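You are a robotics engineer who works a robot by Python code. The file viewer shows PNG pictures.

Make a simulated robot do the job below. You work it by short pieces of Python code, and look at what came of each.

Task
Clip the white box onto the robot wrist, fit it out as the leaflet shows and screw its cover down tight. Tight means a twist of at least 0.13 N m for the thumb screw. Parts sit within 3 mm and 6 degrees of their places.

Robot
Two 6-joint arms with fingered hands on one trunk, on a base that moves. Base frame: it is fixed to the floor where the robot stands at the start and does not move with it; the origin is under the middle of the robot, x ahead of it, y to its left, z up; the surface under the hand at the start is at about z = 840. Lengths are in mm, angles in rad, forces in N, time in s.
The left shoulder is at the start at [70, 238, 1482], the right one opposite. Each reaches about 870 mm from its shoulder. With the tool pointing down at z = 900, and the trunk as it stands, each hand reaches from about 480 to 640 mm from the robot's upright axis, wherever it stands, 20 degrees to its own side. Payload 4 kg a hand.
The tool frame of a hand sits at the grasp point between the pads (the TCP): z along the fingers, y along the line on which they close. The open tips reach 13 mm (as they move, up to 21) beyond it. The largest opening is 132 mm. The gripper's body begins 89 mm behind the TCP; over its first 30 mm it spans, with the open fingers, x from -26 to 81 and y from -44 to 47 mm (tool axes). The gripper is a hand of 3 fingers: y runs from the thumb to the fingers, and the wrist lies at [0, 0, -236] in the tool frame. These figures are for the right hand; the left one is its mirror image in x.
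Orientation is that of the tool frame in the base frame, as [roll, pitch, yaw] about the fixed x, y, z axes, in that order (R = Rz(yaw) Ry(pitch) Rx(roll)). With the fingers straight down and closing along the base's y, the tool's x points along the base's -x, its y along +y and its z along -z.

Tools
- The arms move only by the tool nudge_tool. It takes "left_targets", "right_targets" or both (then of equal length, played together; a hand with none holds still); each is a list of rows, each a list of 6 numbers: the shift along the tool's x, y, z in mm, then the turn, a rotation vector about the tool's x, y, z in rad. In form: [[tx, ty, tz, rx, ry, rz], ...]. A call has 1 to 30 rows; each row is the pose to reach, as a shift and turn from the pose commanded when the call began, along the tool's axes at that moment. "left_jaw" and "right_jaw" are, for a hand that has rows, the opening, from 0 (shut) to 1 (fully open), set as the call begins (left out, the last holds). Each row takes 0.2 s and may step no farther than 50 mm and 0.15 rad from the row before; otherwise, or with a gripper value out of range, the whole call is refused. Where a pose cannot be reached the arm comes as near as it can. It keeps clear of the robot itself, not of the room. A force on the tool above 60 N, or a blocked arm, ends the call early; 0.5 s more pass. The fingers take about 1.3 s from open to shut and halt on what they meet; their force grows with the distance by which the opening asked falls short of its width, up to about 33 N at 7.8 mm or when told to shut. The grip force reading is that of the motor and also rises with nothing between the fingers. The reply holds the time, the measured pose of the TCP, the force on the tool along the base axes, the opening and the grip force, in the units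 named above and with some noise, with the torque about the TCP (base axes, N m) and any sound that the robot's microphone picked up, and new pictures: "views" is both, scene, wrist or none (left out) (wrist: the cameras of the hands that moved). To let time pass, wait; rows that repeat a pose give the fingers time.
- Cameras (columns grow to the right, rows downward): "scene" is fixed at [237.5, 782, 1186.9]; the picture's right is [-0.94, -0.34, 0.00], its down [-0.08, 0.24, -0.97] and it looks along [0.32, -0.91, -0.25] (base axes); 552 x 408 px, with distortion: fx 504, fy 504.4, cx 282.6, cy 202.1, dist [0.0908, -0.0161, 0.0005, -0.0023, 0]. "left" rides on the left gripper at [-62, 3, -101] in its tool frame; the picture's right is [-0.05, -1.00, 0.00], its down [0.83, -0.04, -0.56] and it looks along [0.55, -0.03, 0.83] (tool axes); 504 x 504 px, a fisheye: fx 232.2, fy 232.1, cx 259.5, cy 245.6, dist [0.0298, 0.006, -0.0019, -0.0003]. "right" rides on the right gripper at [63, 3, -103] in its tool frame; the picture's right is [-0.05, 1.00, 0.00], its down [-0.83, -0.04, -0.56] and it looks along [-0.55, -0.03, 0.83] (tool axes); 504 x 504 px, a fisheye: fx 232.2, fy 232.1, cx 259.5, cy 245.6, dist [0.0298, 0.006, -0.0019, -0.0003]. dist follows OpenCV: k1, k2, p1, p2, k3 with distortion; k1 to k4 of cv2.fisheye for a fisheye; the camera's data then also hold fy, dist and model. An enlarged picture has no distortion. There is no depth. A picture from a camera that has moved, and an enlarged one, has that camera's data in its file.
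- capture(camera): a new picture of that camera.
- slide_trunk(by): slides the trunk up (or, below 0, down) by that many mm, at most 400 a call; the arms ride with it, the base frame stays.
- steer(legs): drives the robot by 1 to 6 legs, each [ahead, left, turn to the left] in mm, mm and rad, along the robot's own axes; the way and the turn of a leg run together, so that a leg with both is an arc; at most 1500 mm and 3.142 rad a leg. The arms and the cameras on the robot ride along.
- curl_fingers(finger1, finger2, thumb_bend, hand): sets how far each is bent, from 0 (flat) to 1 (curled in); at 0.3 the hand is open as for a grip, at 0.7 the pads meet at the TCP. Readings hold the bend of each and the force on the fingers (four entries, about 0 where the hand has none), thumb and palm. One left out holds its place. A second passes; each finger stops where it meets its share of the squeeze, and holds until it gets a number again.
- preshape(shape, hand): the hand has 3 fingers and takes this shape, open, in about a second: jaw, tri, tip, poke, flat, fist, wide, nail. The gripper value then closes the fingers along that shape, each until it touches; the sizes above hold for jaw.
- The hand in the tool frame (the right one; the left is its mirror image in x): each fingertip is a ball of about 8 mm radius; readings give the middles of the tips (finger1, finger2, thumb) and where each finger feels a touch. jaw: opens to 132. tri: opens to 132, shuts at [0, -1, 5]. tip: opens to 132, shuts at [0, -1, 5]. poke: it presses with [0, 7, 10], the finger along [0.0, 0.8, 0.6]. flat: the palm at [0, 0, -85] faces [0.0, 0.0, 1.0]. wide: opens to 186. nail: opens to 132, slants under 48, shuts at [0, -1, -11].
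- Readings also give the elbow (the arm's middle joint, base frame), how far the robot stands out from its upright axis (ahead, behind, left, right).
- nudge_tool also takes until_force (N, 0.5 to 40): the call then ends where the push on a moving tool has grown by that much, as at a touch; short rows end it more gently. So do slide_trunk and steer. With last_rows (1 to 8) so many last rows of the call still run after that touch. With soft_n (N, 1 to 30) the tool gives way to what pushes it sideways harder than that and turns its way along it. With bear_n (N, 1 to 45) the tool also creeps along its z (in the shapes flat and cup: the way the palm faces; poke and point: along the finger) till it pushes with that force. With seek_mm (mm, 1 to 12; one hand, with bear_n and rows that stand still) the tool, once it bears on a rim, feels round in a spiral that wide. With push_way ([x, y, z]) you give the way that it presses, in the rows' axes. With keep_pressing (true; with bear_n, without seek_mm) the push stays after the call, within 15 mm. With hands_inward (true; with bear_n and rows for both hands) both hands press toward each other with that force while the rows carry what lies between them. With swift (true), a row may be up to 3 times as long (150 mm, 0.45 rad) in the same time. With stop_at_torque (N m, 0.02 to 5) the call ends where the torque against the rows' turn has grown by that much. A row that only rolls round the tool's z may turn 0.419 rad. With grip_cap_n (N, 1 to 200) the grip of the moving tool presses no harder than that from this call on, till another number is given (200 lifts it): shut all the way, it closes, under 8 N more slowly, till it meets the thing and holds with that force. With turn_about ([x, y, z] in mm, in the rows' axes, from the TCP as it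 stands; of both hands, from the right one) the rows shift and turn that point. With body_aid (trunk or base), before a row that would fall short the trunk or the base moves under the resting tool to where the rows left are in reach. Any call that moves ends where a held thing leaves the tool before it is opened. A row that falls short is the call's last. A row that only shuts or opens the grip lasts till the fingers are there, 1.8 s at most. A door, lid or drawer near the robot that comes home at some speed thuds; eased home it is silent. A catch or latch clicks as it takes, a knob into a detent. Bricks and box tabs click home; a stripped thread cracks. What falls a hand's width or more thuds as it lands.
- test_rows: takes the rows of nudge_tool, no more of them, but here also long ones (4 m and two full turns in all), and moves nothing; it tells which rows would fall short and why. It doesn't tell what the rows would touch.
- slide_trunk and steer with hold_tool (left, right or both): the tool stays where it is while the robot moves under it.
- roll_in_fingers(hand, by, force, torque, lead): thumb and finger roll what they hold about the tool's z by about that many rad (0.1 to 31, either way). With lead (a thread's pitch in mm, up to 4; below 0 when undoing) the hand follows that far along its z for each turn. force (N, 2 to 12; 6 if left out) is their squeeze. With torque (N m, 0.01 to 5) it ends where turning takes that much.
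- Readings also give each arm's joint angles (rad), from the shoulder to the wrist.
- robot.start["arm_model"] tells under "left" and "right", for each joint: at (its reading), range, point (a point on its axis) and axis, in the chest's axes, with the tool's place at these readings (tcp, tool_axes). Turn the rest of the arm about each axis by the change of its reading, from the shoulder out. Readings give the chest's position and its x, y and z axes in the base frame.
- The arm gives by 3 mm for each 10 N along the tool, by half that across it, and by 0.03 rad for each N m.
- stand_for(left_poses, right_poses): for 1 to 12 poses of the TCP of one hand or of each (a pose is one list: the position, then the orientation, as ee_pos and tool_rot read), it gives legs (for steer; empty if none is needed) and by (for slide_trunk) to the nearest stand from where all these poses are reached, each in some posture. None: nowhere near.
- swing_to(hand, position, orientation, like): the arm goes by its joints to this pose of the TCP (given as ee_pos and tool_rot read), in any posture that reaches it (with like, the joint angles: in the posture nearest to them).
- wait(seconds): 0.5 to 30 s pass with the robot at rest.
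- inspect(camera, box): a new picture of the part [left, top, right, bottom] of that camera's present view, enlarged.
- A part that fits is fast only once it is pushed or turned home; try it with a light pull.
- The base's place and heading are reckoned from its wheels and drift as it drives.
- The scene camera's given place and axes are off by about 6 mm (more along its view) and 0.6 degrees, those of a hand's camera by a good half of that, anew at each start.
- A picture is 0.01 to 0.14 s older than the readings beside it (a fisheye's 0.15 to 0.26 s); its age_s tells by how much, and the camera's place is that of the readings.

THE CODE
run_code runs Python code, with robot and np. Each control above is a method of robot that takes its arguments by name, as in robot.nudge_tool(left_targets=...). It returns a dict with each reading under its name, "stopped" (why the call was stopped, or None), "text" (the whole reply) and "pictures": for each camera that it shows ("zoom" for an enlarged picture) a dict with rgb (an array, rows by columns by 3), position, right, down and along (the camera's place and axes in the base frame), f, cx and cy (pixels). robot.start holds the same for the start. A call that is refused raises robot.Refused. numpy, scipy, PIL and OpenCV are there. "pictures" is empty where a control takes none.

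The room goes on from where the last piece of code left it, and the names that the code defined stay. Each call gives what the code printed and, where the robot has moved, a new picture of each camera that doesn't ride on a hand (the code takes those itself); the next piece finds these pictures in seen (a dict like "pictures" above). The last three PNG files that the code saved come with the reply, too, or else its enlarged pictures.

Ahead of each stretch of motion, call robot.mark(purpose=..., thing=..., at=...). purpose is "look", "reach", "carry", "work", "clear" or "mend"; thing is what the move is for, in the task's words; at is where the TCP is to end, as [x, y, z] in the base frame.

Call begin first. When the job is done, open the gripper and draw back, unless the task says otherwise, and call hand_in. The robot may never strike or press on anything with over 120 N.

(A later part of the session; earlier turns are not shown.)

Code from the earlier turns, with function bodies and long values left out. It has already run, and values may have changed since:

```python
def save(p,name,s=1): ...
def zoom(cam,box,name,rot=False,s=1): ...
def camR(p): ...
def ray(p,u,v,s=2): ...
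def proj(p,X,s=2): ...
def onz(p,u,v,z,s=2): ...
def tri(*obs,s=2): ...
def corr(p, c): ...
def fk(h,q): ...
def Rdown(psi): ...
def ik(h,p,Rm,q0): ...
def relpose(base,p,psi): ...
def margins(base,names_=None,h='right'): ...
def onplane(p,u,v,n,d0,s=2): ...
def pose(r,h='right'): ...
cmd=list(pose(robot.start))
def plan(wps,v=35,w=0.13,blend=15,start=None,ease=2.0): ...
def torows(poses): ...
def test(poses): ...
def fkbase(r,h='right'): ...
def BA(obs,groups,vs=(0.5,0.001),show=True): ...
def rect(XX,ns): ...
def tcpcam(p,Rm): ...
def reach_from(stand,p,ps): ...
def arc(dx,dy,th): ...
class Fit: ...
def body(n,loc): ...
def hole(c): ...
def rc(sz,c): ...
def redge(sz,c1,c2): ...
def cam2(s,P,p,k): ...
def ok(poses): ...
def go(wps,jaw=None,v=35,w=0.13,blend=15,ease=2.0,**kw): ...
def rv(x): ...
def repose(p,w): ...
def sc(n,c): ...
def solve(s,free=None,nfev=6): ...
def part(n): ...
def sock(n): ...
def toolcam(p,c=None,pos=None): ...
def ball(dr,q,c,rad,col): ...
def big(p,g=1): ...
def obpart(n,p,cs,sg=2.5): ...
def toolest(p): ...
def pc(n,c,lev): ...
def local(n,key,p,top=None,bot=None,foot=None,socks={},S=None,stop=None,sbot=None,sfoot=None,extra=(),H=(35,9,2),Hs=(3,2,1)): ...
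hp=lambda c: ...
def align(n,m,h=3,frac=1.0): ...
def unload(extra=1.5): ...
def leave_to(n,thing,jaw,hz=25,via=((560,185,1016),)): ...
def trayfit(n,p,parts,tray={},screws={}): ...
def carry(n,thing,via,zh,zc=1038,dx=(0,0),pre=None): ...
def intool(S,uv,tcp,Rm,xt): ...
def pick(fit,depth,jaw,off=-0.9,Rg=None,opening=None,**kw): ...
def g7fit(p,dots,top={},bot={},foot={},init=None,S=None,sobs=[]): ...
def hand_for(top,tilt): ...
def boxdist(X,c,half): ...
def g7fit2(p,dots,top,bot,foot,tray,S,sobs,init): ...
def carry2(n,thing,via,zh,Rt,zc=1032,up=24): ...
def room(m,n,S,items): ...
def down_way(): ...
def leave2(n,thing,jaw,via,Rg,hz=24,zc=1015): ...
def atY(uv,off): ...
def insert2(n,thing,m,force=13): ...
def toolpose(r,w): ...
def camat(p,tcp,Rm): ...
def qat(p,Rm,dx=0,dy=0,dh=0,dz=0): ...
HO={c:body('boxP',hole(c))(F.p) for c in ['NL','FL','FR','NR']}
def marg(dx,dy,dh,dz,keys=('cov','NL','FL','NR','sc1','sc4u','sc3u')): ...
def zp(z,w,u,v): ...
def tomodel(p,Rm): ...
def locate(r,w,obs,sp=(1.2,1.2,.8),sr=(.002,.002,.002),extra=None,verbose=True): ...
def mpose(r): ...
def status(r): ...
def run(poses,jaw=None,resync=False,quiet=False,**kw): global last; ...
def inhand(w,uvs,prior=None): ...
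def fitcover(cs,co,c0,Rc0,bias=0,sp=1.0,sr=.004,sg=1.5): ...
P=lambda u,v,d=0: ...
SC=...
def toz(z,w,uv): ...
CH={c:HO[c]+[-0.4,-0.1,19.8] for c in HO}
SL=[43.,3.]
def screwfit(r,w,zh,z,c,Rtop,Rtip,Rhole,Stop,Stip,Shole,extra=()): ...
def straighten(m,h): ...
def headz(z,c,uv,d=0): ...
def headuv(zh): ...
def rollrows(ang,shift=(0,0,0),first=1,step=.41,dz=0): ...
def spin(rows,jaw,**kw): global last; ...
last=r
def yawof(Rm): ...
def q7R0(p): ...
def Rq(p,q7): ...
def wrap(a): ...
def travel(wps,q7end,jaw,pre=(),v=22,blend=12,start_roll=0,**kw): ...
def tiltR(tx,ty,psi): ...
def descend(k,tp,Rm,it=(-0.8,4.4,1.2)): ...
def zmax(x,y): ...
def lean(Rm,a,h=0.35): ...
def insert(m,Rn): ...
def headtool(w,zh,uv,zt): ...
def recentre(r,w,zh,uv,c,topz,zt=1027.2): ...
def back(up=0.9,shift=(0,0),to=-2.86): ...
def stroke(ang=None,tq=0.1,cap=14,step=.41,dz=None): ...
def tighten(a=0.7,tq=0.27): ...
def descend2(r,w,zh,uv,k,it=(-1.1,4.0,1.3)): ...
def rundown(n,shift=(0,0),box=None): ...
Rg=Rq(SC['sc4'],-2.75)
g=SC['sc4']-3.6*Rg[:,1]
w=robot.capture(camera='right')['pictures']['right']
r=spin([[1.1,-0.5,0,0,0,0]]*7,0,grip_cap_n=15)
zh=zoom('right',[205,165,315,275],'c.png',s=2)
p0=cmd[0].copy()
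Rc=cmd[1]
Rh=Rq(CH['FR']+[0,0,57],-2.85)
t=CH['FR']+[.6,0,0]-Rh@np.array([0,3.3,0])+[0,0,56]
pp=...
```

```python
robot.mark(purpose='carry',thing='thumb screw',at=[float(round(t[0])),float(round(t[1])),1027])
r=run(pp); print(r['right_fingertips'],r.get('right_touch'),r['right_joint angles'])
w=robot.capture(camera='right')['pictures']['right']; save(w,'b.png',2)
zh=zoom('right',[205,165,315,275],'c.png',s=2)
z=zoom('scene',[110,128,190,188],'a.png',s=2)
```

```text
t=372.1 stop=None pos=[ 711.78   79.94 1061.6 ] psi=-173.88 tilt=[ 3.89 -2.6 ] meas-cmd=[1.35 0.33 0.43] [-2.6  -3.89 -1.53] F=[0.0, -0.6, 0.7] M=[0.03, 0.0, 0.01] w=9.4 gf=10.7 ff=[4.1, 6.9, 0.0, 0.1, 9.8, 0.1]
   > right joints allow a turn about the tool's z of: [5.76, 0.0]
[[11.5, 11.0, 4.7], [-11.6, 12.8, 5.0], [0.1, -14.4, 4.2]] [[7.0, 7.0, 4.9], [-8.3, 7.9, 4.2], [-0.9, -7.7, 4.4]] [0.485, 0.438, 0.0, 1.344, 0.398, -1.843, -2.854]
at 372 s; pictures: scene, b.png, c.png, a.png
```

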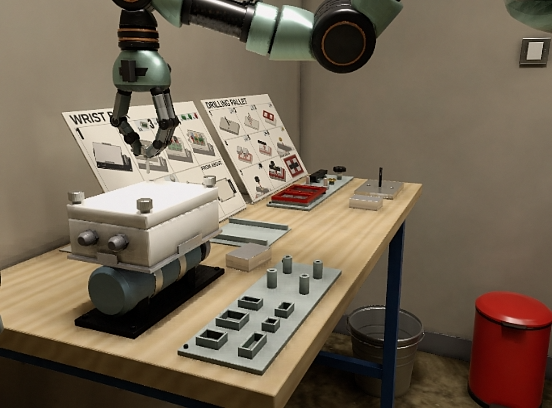

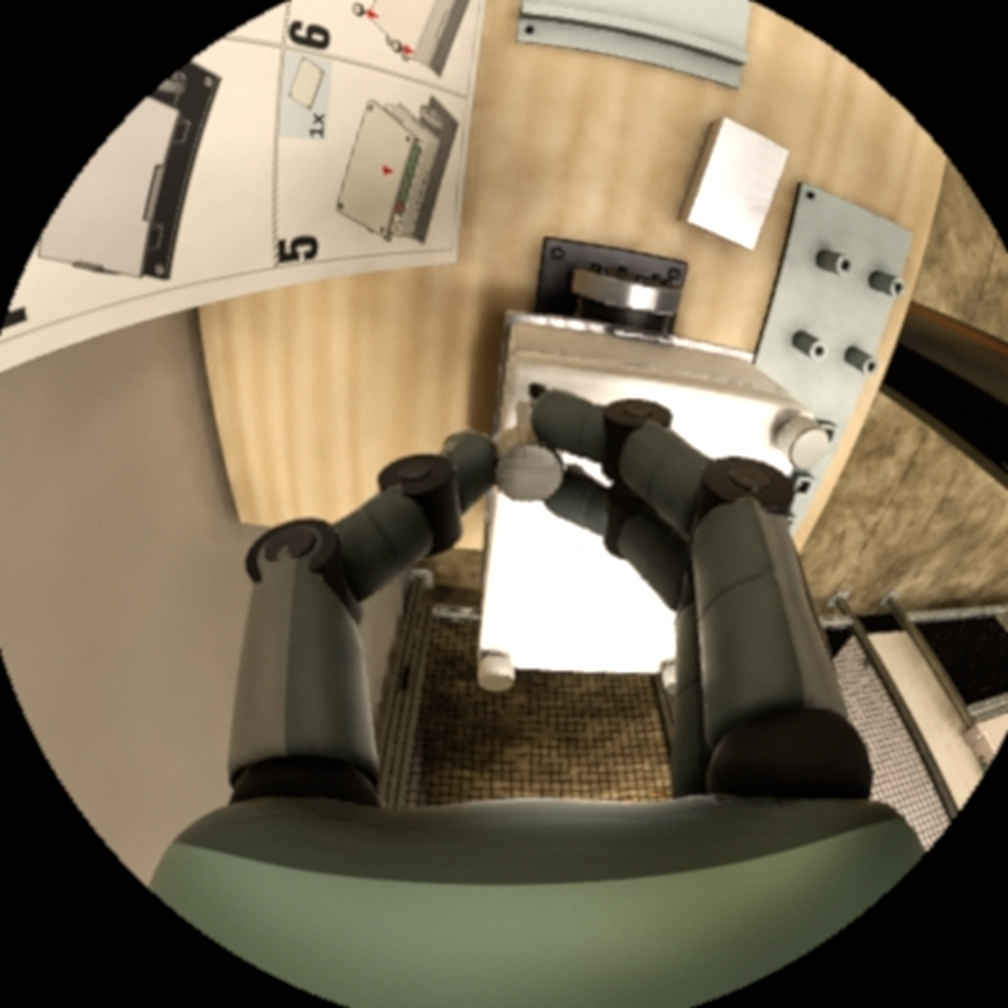

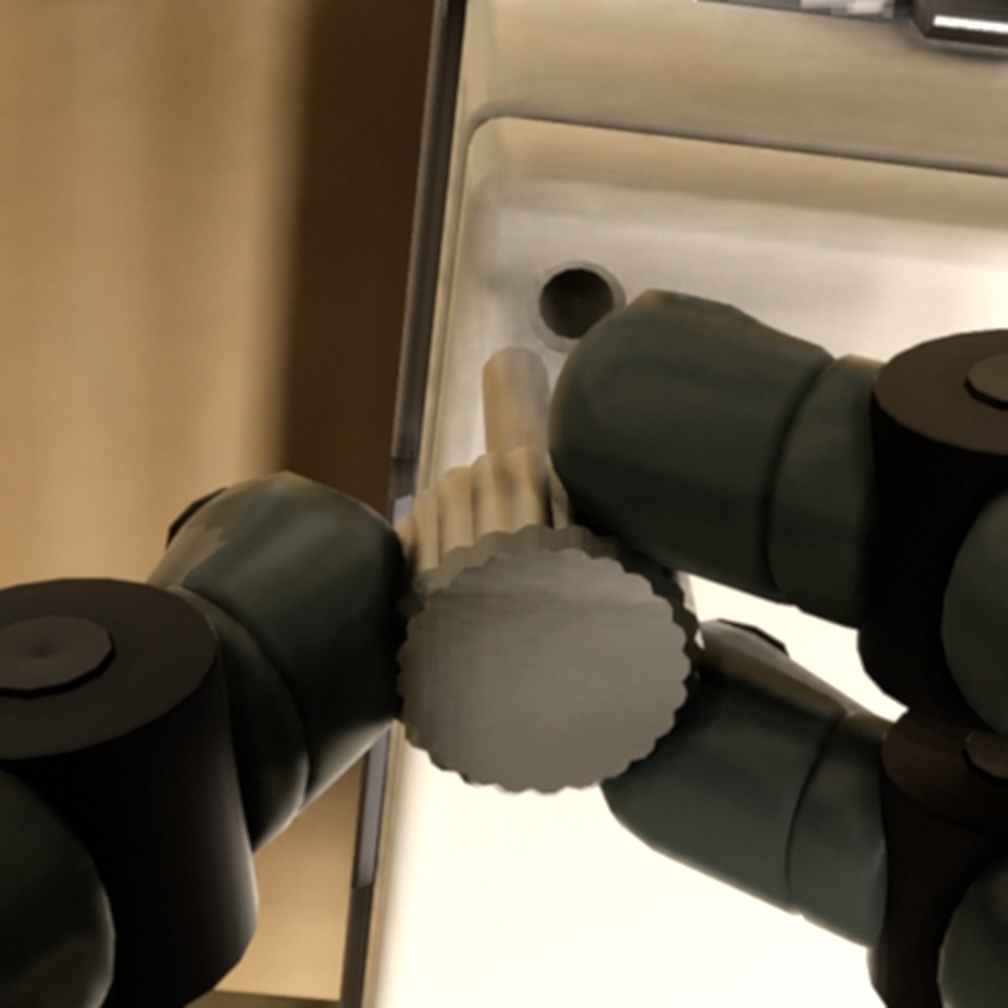

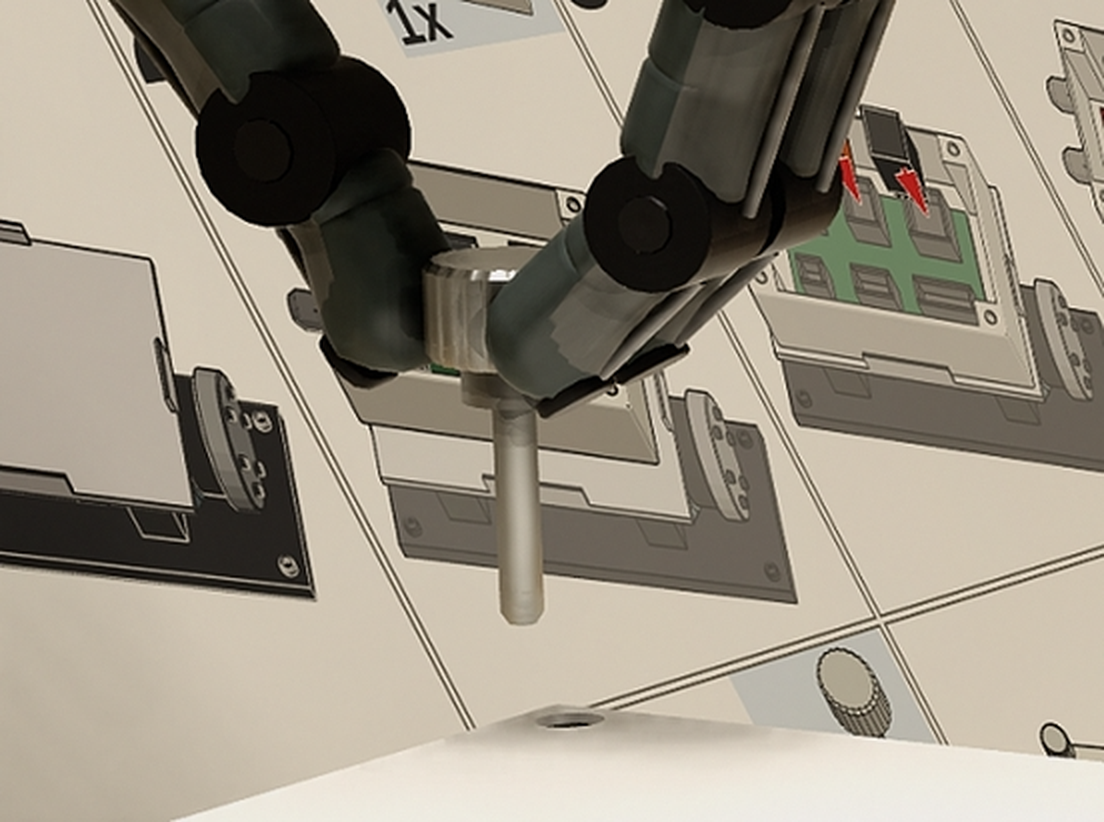

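```python
CH['FR']=CH['FR']+[.6,0,0]; SL[:]=[43.6,.3]
m=screwfit(r,w,zh,z,'FR',(543,669),(515,375),(577,306),(508,261),(523,621),(571,719),extra=[(HO['NR']+[0,0,36.4],(809,444))])
cmd[0]=m['tcp'].copy(); t,Rn=straighten(m,2.8)
pp=plan([(t,Rn)],v=6,w=.025,ease=1); ok(pp)
r=run(pp); w=robot.capture(camera='right')['pictures']['right']
zh=zoom('right',[205,165,315,275],'c.png',s=2)
z=zoom('scene',[110,128,190,188],'a.png',s=2)
```

```text
res [ 0.2 -0.2  0.4 -0.2 -0.9 -0.9  1.1  4.  -0.3 -0.2 -0.3  0. ] dx [ 1.33 -1.21  1.83] bias [-8.14  0.01]
tip-hole [ 4.99  1.4  11.89] axis [-31.6   12.32] L 43.55816725125432 top in tool [-3.16  1.96  2.51] tcp [ 713.04   78.25 1063.12]
t=372.9 stop=None pos=[ 708.18   79.34 1052.9 ] psi=-173.86 tilt=[-26.94  11.19] meas-cmd=[-1.33  3.05 -1.04] [-1.18 -4.65 -1.37] F=[0.5, 0.5, 0.2] M=[-0.01, 0.02, 0.0] w=9.5 gf=10.7 ff=[4.1, 6.8, 0.0, 0.0, 9.7, 0.0]
   > right joints allow a turn about the tool's z of: [5.76, 0.0]
at 373 s; pictures: scene, c.png, a.png
```

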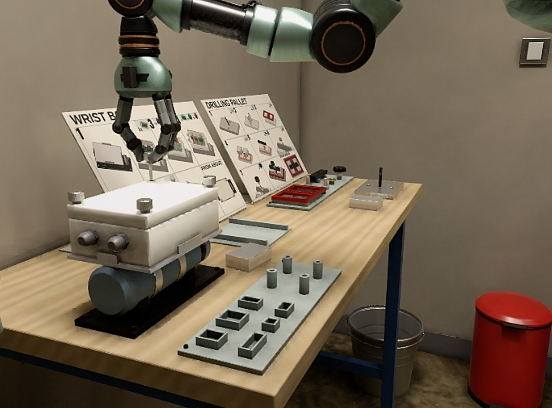

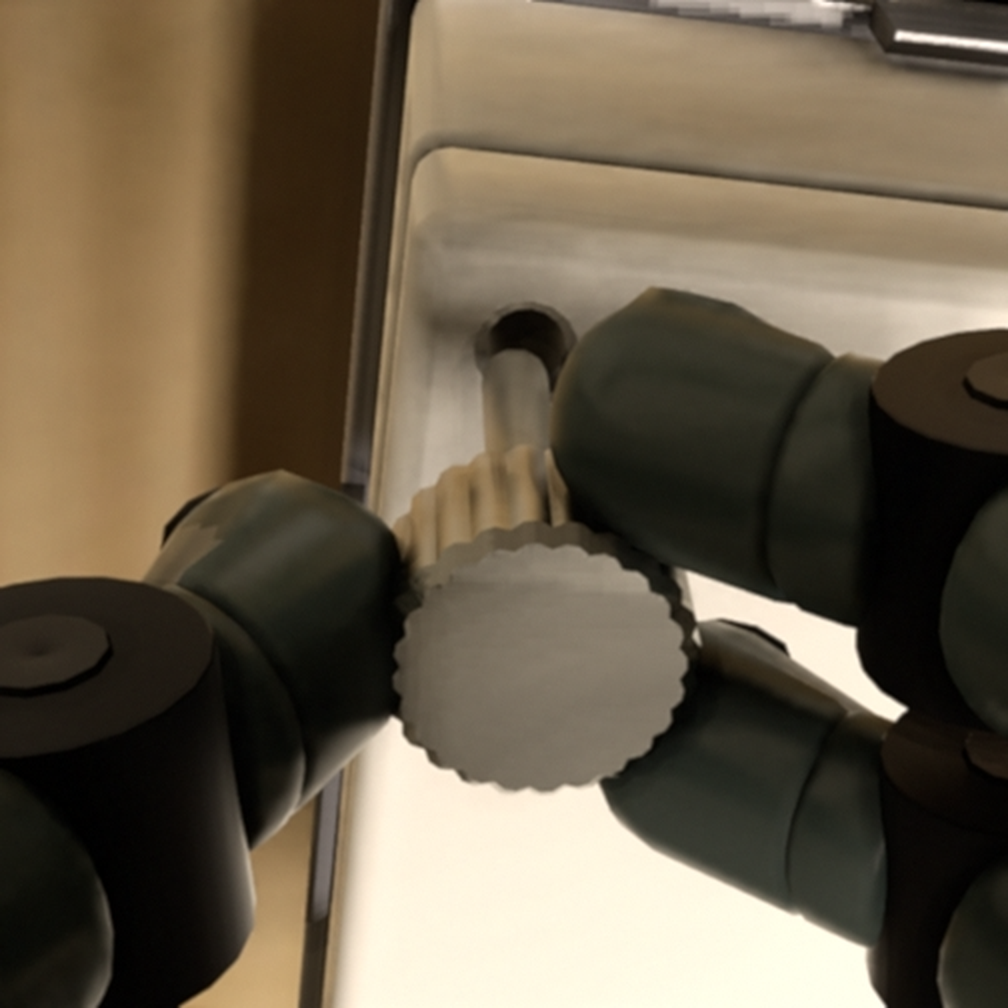

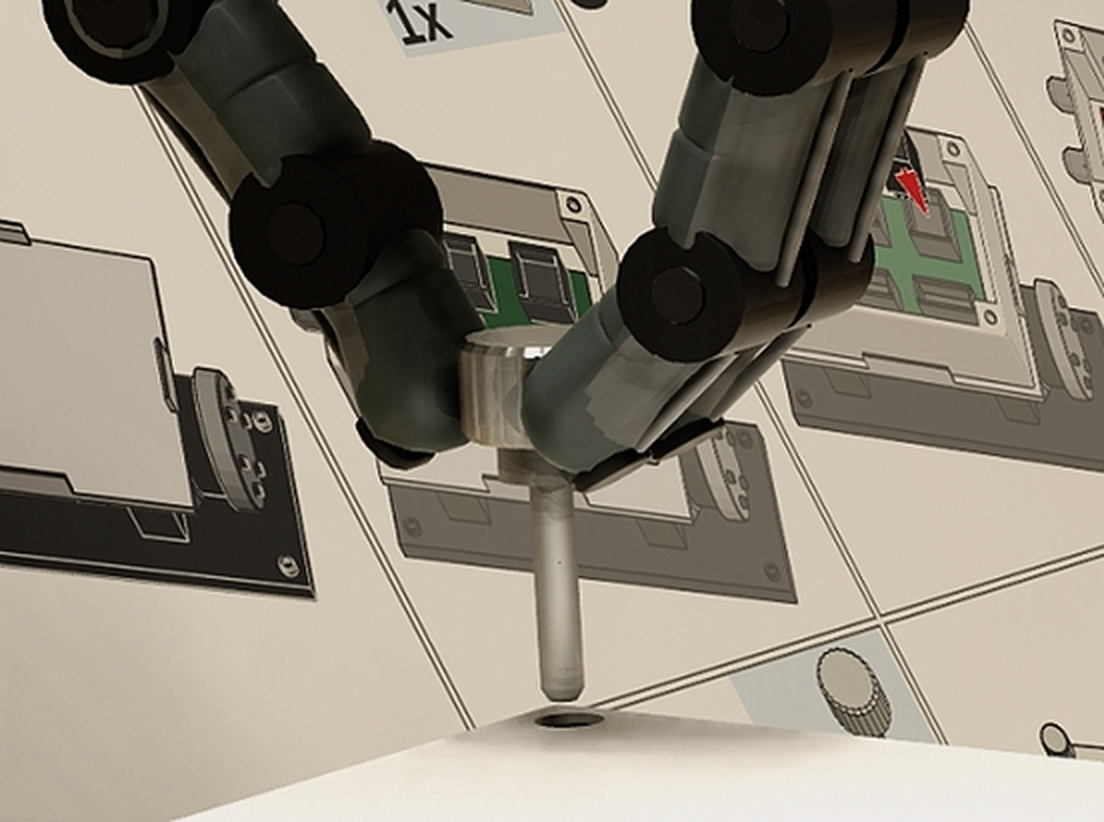

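```python
m=screwfit(r,w,zh,z,'FR',(540,667),(514,377),(526,351),(543,338),(563,698),(570,719))
r=insert(m,Rn); w=robot.capture(camera='right')['pictures']['right']
zh=zoom('right',[205,165,315,275],'c.png',s=2)
z=zoom('scene',[110,128,190,188],'a.png',s=2)
```

```text
res [ 0.7 -0.4  1.1 -0.7 -1.4  0.7 -1.1 -0.4 -0.8  0. ] dx [ 1.63 -0.87 -0.75] bias [-7.14  0.01]
tip-hole [0.49 0.71 2.68] axis [  2.68 -11.57] L 43.53522938354521 top in tool [-2.02  1.86  0.99] tcp [ 709.85   77.63 1052.3 ]
t=375.3 stop=stopped in row 9 (right hand): the force on the tool changed by as much as was asked; the commanded pose now lies on the row's line, as far along as the tool got pos=[ 707.08   77.74 1026.5 ] psi=-173.86 tilt=[-26.83  10.19] meas-cmd=[-2.28  0.82  3.38] [-2.17 -4.76 -1.36] F=[2.3, 1.3, -1.0] M=[-0.03, -0.01, -0.04] w=10.2 gf=13.5 ff=[4.5, 8.6, 0.0, 0.1, 12.9, 0.0]
   > right joints allow a turn about the tool's z of: [5.76, 0.0]
   > stopped in row 9 (right hand): the force on the tool changed by as much as was asked; the commanded pose now lies on the row's line, as far along as the tool got
[[11.2, 10.0, 5.7], [-12.5, 11.3, 4.7], [-0.3, -15.3, 3.7]] [[7.1, 6.2, 5.0], [-8.4, 8.3, 5.0], [-1.0, -8.7, 3.5]]
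at 375 s; pictures: scene, c.png, a.png
```

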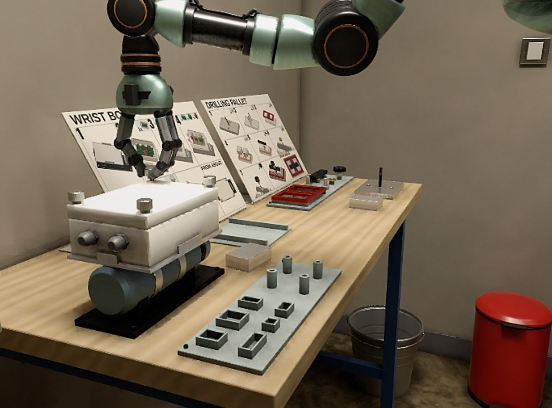

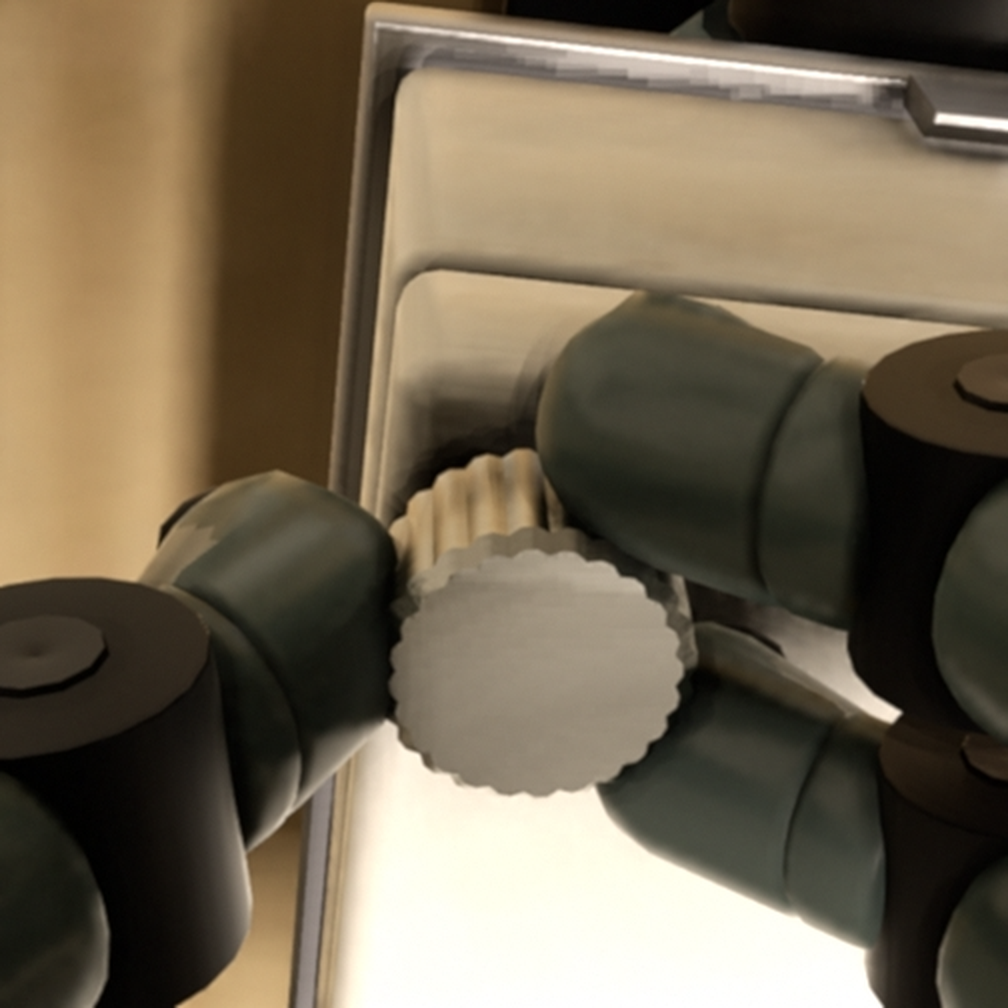

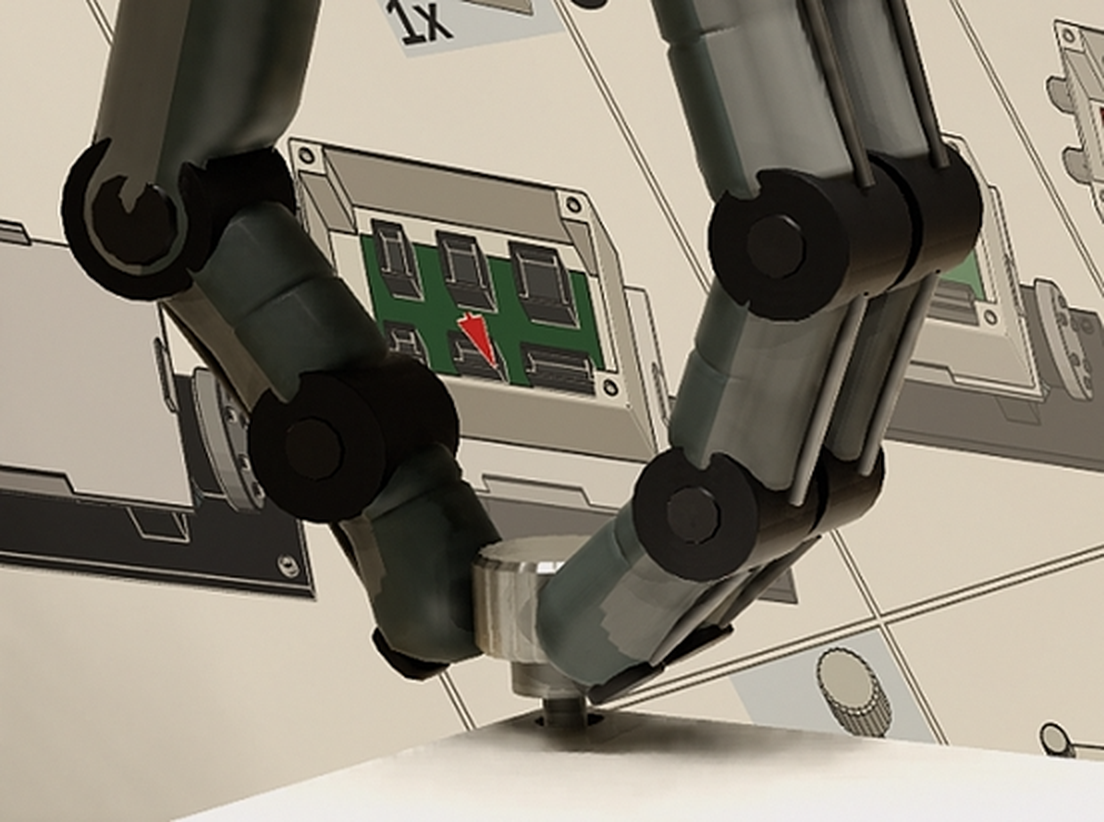

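```python
print(headz(z,'FR',(556,551)))
r=recentre(r,w,zh,(537,672),'FR',1025.7); w=robot.capture(camera='right')['pictures']['right']
zh=zoom('right',[205,165,315,275],'c.png',s=2)
z=zoom('scene',[130,158,174,191],'a.png',s=2)
```

```text
[-0.32 -0.21 20.5 ]
head in tool [-1.38  1.56  1.08] world [ 705.84   79.04 1025.76] [ 707.15   79.25 1005.17]
t=376.5 stop=None pos=[ 707.18   77.34 1027.7 ] psi=-173.82 tilt=[1.15 4.15] meas-cmd=[ 1.04 -1.73  0.5 ] [ 4.15 -1.15 -0.22] F=[-0.6, -0.7, 0.3] M=[-0.01, 0.05, 0.04] w=21.3 gf=0.0 ff=[0.1, 0.0, 0.1, 0.0, 0.1, 0.1]
   > right joints allow a turn about the tool's z of: [5.76, 0.0]
at 376 s; pictures: scene, c.png, a.png
```

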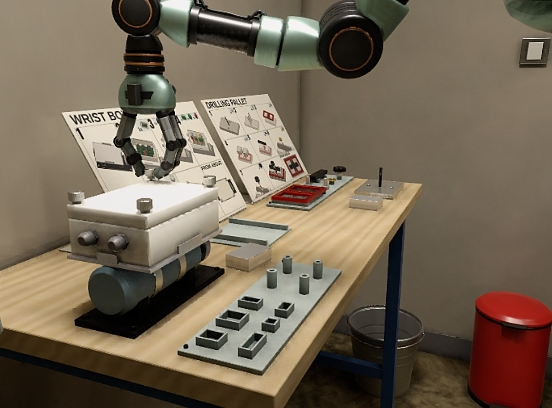

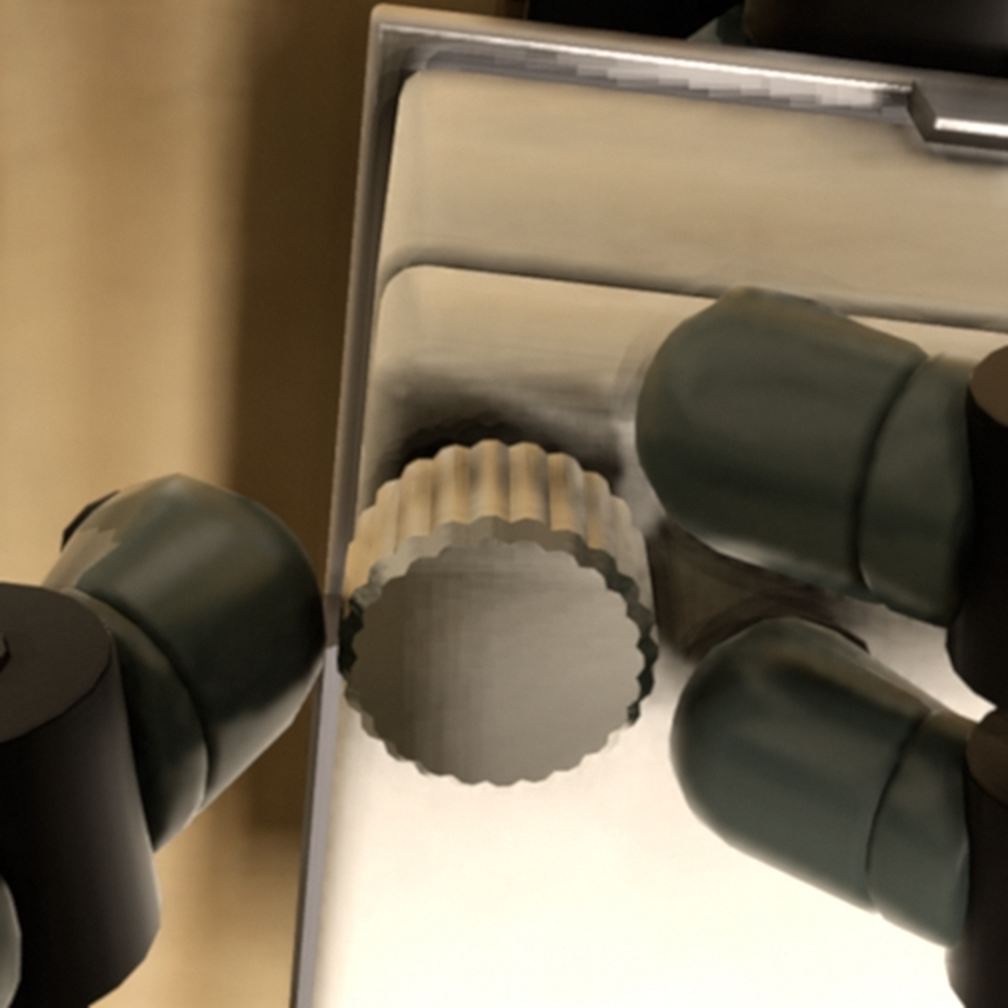

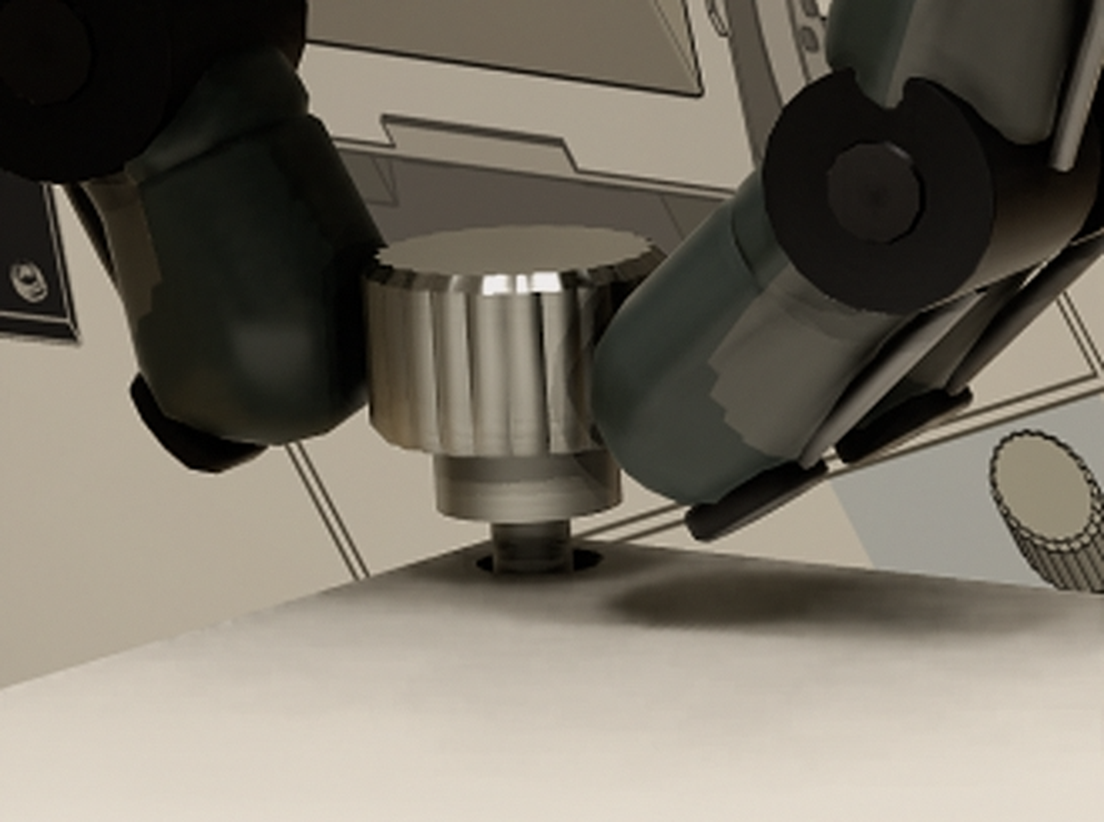

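```python
q7=last['right_joint angles'][6]
r=spin(rollrows(2.86-q7,shift=(-0.7,-0.6,0.5),first=3,dz=.85),0,grip_cap_n=14,stop_at_torque=0.1)
z=zoom('scene',[130,158,174,191],'a.png',s=2)
w=robot.capture(camera='right')['pictures']['right']; zh=zoom('right',[205,165,315,275],'c.png',s=2)
```

```text
t=380.6 stop=None pos=[ 707.18   78.94 1026.1 ] psi=-142.48 tilt=[4.62 4.81] meas-cmd=[ 0.52 -0.89  0.25] [  4.83  -4.6  -10.4 ] F=[1.1, -0.9, -0.5] M=[-0.06, -0.01, 0.01] w=11.3 gf=9.4 ff=[5.8, 5.5, 0.0, 0.1, 9.8, 0.1]
   > right joints allow a turn about the tool's z of: [0.0, -5.76]
   q7 2.869 [[11.9, 10.0, 4.8], [-11.6, 10.1, 5.3], [0.6, -17.2, 3.6]] [[7.7, 6.3, 5.5], [-7.2, 5.5, 4.9], [-0.1, -10.3, 3.7]]
at 381 s; pictures: scene, a.png, c.png
```

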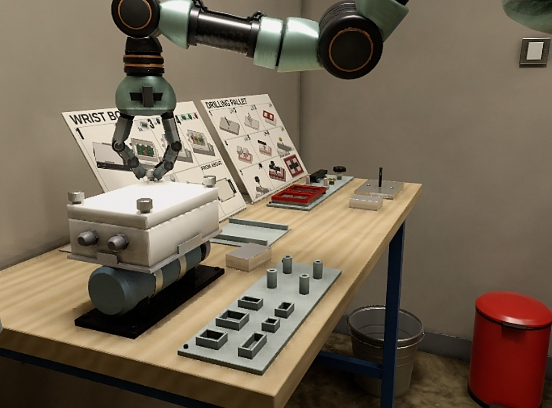

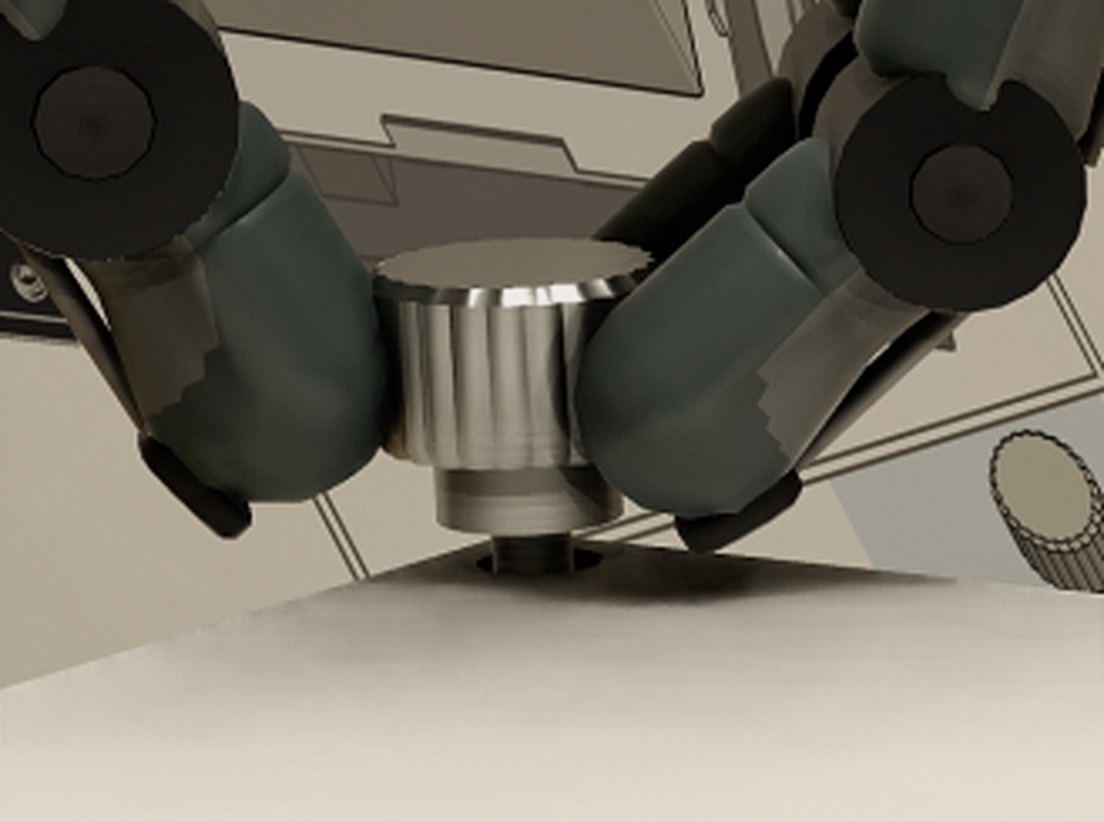

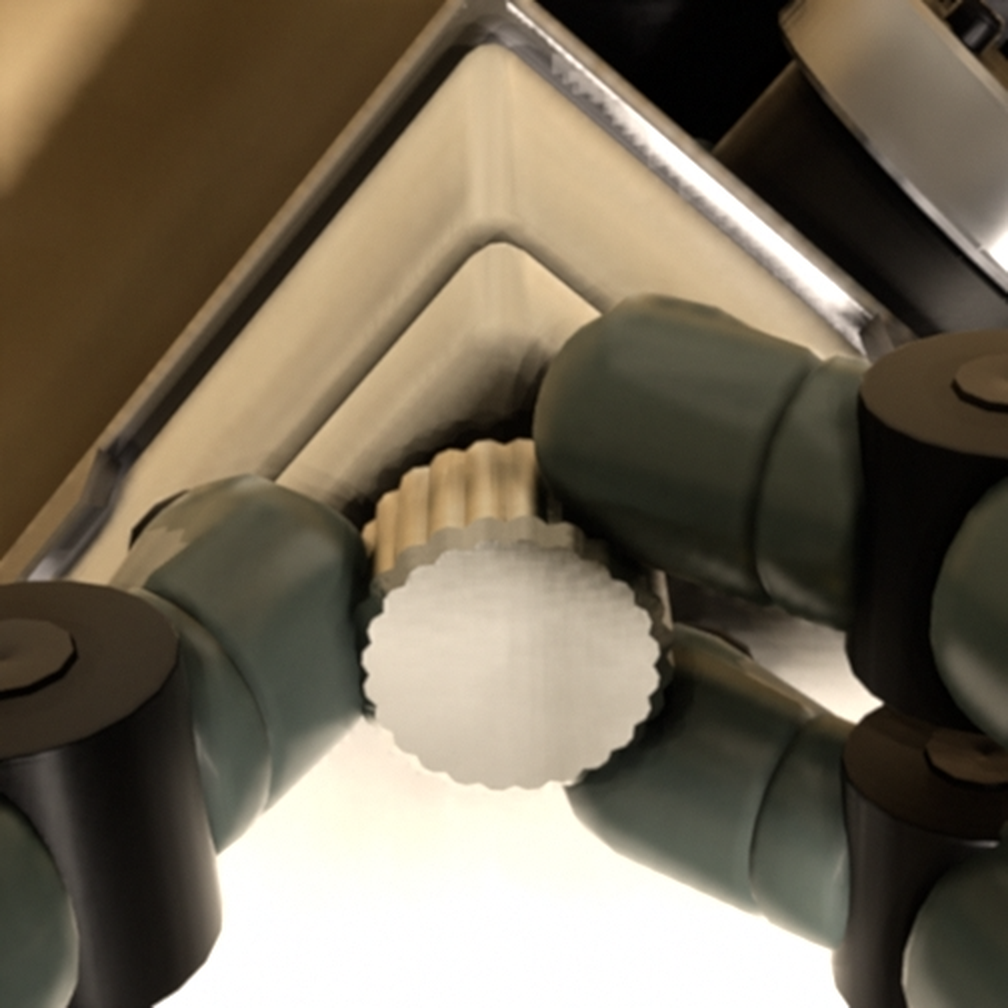

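```python
r=rundown(4)
z=zoom('scene',[130,158,174,191],'a.png',s=2)
```

```text
t=385.2 stop=None pos=[ 707.28   78.54 1026.5 ] psi=-173.65 tilt=[-3.35 -2.38] meas-cmd=[ 0.62 -1.29 -0.22] [-2.39  3.35 -0.22] F=[0.0, 0.4, 0.2] M=[-0.02, -0.05, 0.01] w=26.0 gf=0.2 ff=[0.0, 0.0, 0.0, 0.1, 0.0, 0.0]
   > right joints allow a turn about the tool's z of: [5.76, 0.0]
   q7 -2.875 [[11.5, 20.4, 5.6], [-12.2, 20.2, 5.0], [0.5, -21.5, 4.0]] None
t=389.5 stop=None pos=[ 707.28   77.54 1024.5 ] psi=-142.88 tilt=[ 0.13 -1.16] meas-cmd=[ 0.61 -2.29 -1.35] [ -1.15  -0.14 -11.4 ] F=[2.0, -1.3, 0.6] M=[-0.05, 0.0, 0.04] w=10.8 gf=11.3 ff=[4.8, 5.3, 0.0, 0.1, 8.6, 0.0]
   > right joints allow a turn about the tool's z of: [0.0, -5.76]
   q7 2.871 [[11.6, 8.3, 5.3], [-11.3, 11.7, 5.2], [0.7, -17.6, 3.9]] [[4.9, 5.5, 5.7], [-8.0, 6.9, 5.4], [-0.6, -10.0, 4.0]]
t=394.0 stop=None pos=[ 707.58   79.54 1027.4 ] psi=-173.71 tilt=[4.56 0.5 ] meas-cmd=[ 0.92 -0.29  0.68] [ 0.5  -4.57  2.79] F=[-0.7, 0.0, -0.3] M=[0.0, 0.02, 0.06] w=25.7 gf=0.1 ff=[0.0, 0.0, 0.0, 0.0, 0.0, 0.0]
   > right joints allow a turn about the tool's z of: [5.76, 0.0]
   q7 -2.869 [[11.9, 21.6, 4.2], [-12.2, 21.1, 4.9], [0.7, -22.0, 3.7]] None
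t=398.4 stop=None pos=[ 707.48   80.14 1025.  ] psi=-142.31 tilt=[4.43 3.42] meas-cmd=[ 0.82  0.31 -0.86] [ 3.43 -4.42 -3.4 ] F=[0.5, 2.0, 0.7] M=[-0.02, 0.0, 0.02] w=10.3 gf=15.4 ff=[8.1, 7.6, 0.1, 0.0, 14.3, 0.0]
   > right joints allow a turn about the tool's z of: [0.0, -5.76]
   q7 2.866 [[12.0, 11.6, 5.3], [-12.6, 11.3, 5.4], [-0.4, -15.1, 3.6]] [[8.1, 8.5, 5.1], [-6.7, 8.4, 5.4], [0.1, -7.9, 4.2]]
t=403.0 stop=None pos=[ 707.48   78.34 1026.9 ] psi=-174.05 tilt=[-3.26 -3.36] meas-cmd=[ 0.82 -1.49  0.17] [-3.36  3.26 -0.22] F=[-0.9, -0.3, 0.0] M=[0.01, -0.01, 0.0] w=24.7 gf=0.0 ff=[0.1, 0.0, 0.0, 0.1, 0.0, 0.0]
   > right joints allow a turn about the tool's z of: [5.76, 0.0]
   q7 -2.866 [[11.8, 19.8, 4.9], [-12.0, 20.6, 5.3], [-0.1, -21.1, 4.3]] None
t=407.4 stop=None pos=[ 706.48   80.84 1025.5 ] psi=-142.37 tilt=[2.23 2.99] meas-cmd=[-0.18  1.01 -0.36] [ 2.99 -2.23 -4.4 ] F=[-2.0, 1.0, 0.1] M=[0.0, 0.05, 0.01] w=12.4 gf=14.6 ff=[7.4, 6.7, 0.0, 0.0, 11.4, 0.0]
   > right joints allow a turn about the tool's z of: [0.0, -5.76]
   q7 2.868 [[11.3, 11.3, 5.1], [-11.6, 11.4, 4.4], [-0.5, -16.2, 2.1]] [[7.8, 6.9, 5.2], [-7.2, 6.3, 4.3], [0.1, -9.4, 3.2]]
t=411.9 stop=None pos=[ 706.28   79.24 1026.4 ] psi=-173.82 tilt=[4.57 0.49] meas-cmd=[-0.38 -0.59 -0.33] [ 0.49 -4.57  1.79] F=[0.6, 0.4, 0.6] M=[0.0, 0.0, -0.01] w=26.0 gf=0.0 ff=[0.0, 0.0, 0.0, 0.0, 0.0, 0.0]
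   > right joints allow a turn about the tool's z of: [5.76, 0.0]
   q7 -2.868 [[12.1, 20.0, 5.2], [-11.6, 21.1, 5.6], [0.3, -21.2, 4.5]] None
t=416.5 stop=stopped in row 17 (right hand): the torque grew by the amount asked; the commanded pose is now the measured one pos=[ 708.48   78.84 1025.4 ] psi=-62.73 tilt=[ 2.97 -1.39] meas-cmd=[0. 0. 0.] [0. 0. 0.] F=[2.8, 1.5, -0.1] M=[0.0, -0.01, -0.02] w=11.4 gf=18.0 ff=[11.9, 9.1, 0.0, 0.1, 16.3, 0.0]
   > right joints allow a turn about the tool's z of: [1.396, -4.363]
   > stopped in row 17 (right hand): the torque grew by the amount asked; the commanded pose is now the measured one
   q7 1.475 [[13.0, 7.8, 4.9], [-12.3, 10.0, 5.0], [0.1, -16.0, 3.7]] [[7.3, 4.9, 5.4], [-7.9, 6.5, 5.0], [-0.2, -10.2, 3.5]]
at 417 s; pictures: scene, a.png
```

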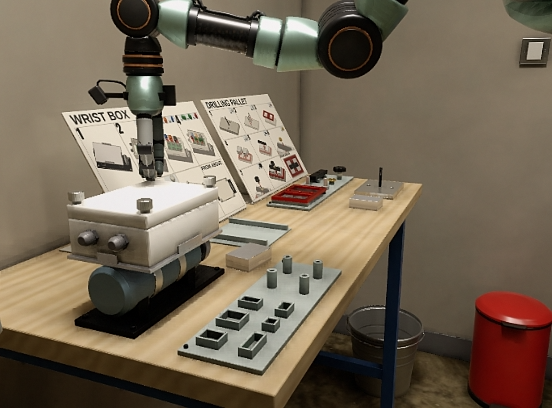

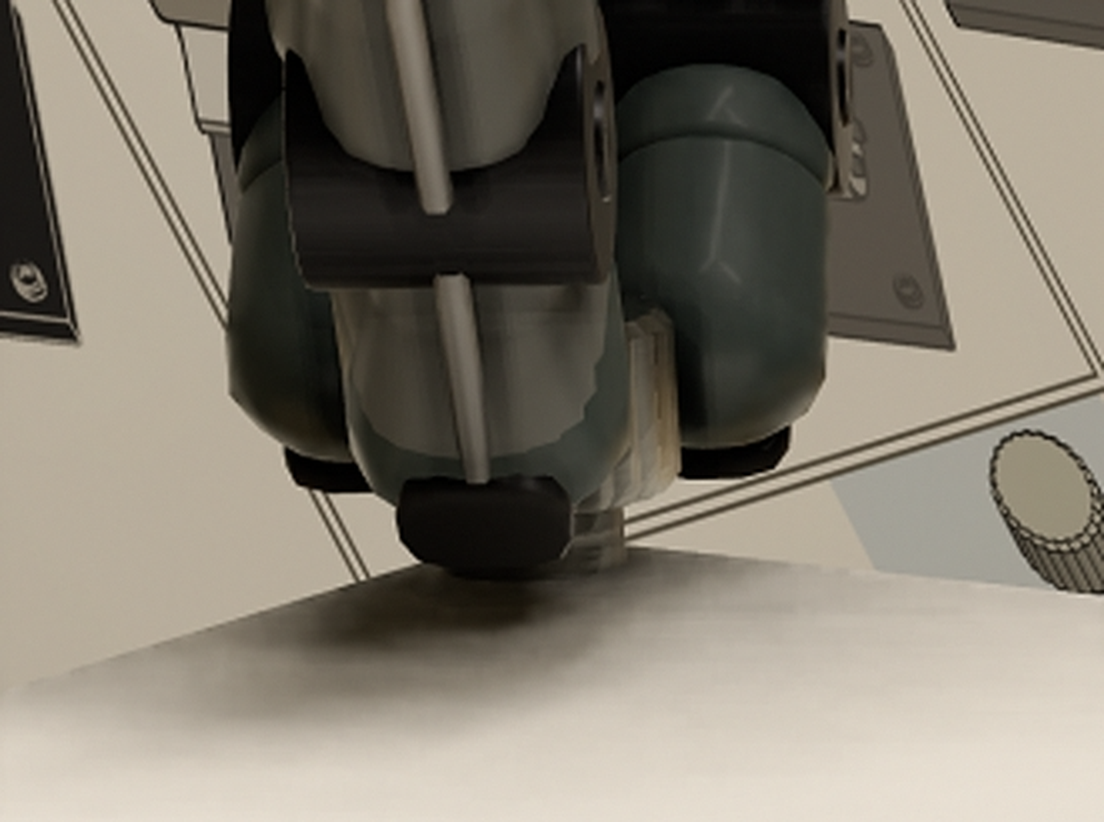

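```python
r=tighten(0.62)
```

```text
t=419.2 stop=None pos=[ 708.98   78.84 1025.  ] psi=-98.19 tilt=[4.04 0.02] meas-cmd=[ 0.5 -0.  -0.4] [ 1.4  -1.08  1.01] F=[1.1, -3.0, 0.7] M=[-0.05, 0.07, 0.06] w=10.6 gf=22.4 ff=[13.7, 13.3, 0.0, 0.0, 17.0, 0.0]
   > right joints allow a turn about the tool's z of: [0.873, -5.061]
   q7 2.093 [[12.0, 5.0, 4.0], [-11.9, 11.4, 5.2], [0.1, -16.0, 3.7]] [[7.6, 3.9, 4.5], [-8.4, 6.9, 4.9], [-1.6, -9.9, 3.0]]
at 419 s; pictures: scene
```

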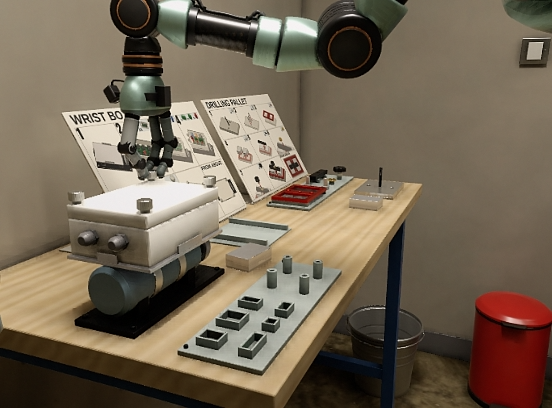

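```python
print(r['text'].split('right_touch')[1][:400])
z=zoom('scene',[130,158,174,191],'a.png',s=2)
w=robot.capture(camera='right')['pictures']['right']; zh=zoom('right',[205,165,315,275],'c.png',s=2)
```

```text
: [[7.6, 3.9, 4.5], [-8.4, 6.9, 4.9], [-1.6, -9.9, 3.0]]
right_joint angles: [0.452, 0.417, 0.0, 1.285, 0.379, -1.752, 2.093]
right_elbow: [408.5, -28.5, 1231.3]
right joints allow a turn about the tool's z of: [0.873, -5.061]
trunk travel left (down, up): [-927.0, 13.0]
robot x, y, heading: [33.0, 186.7, 0.499]
stands out: [634.0, 258.0, 380.0, 480.0]
chest position: [40.3, 188.0, 1480.0]
chest a
at 419 s; pictures: a.png, c.png
```

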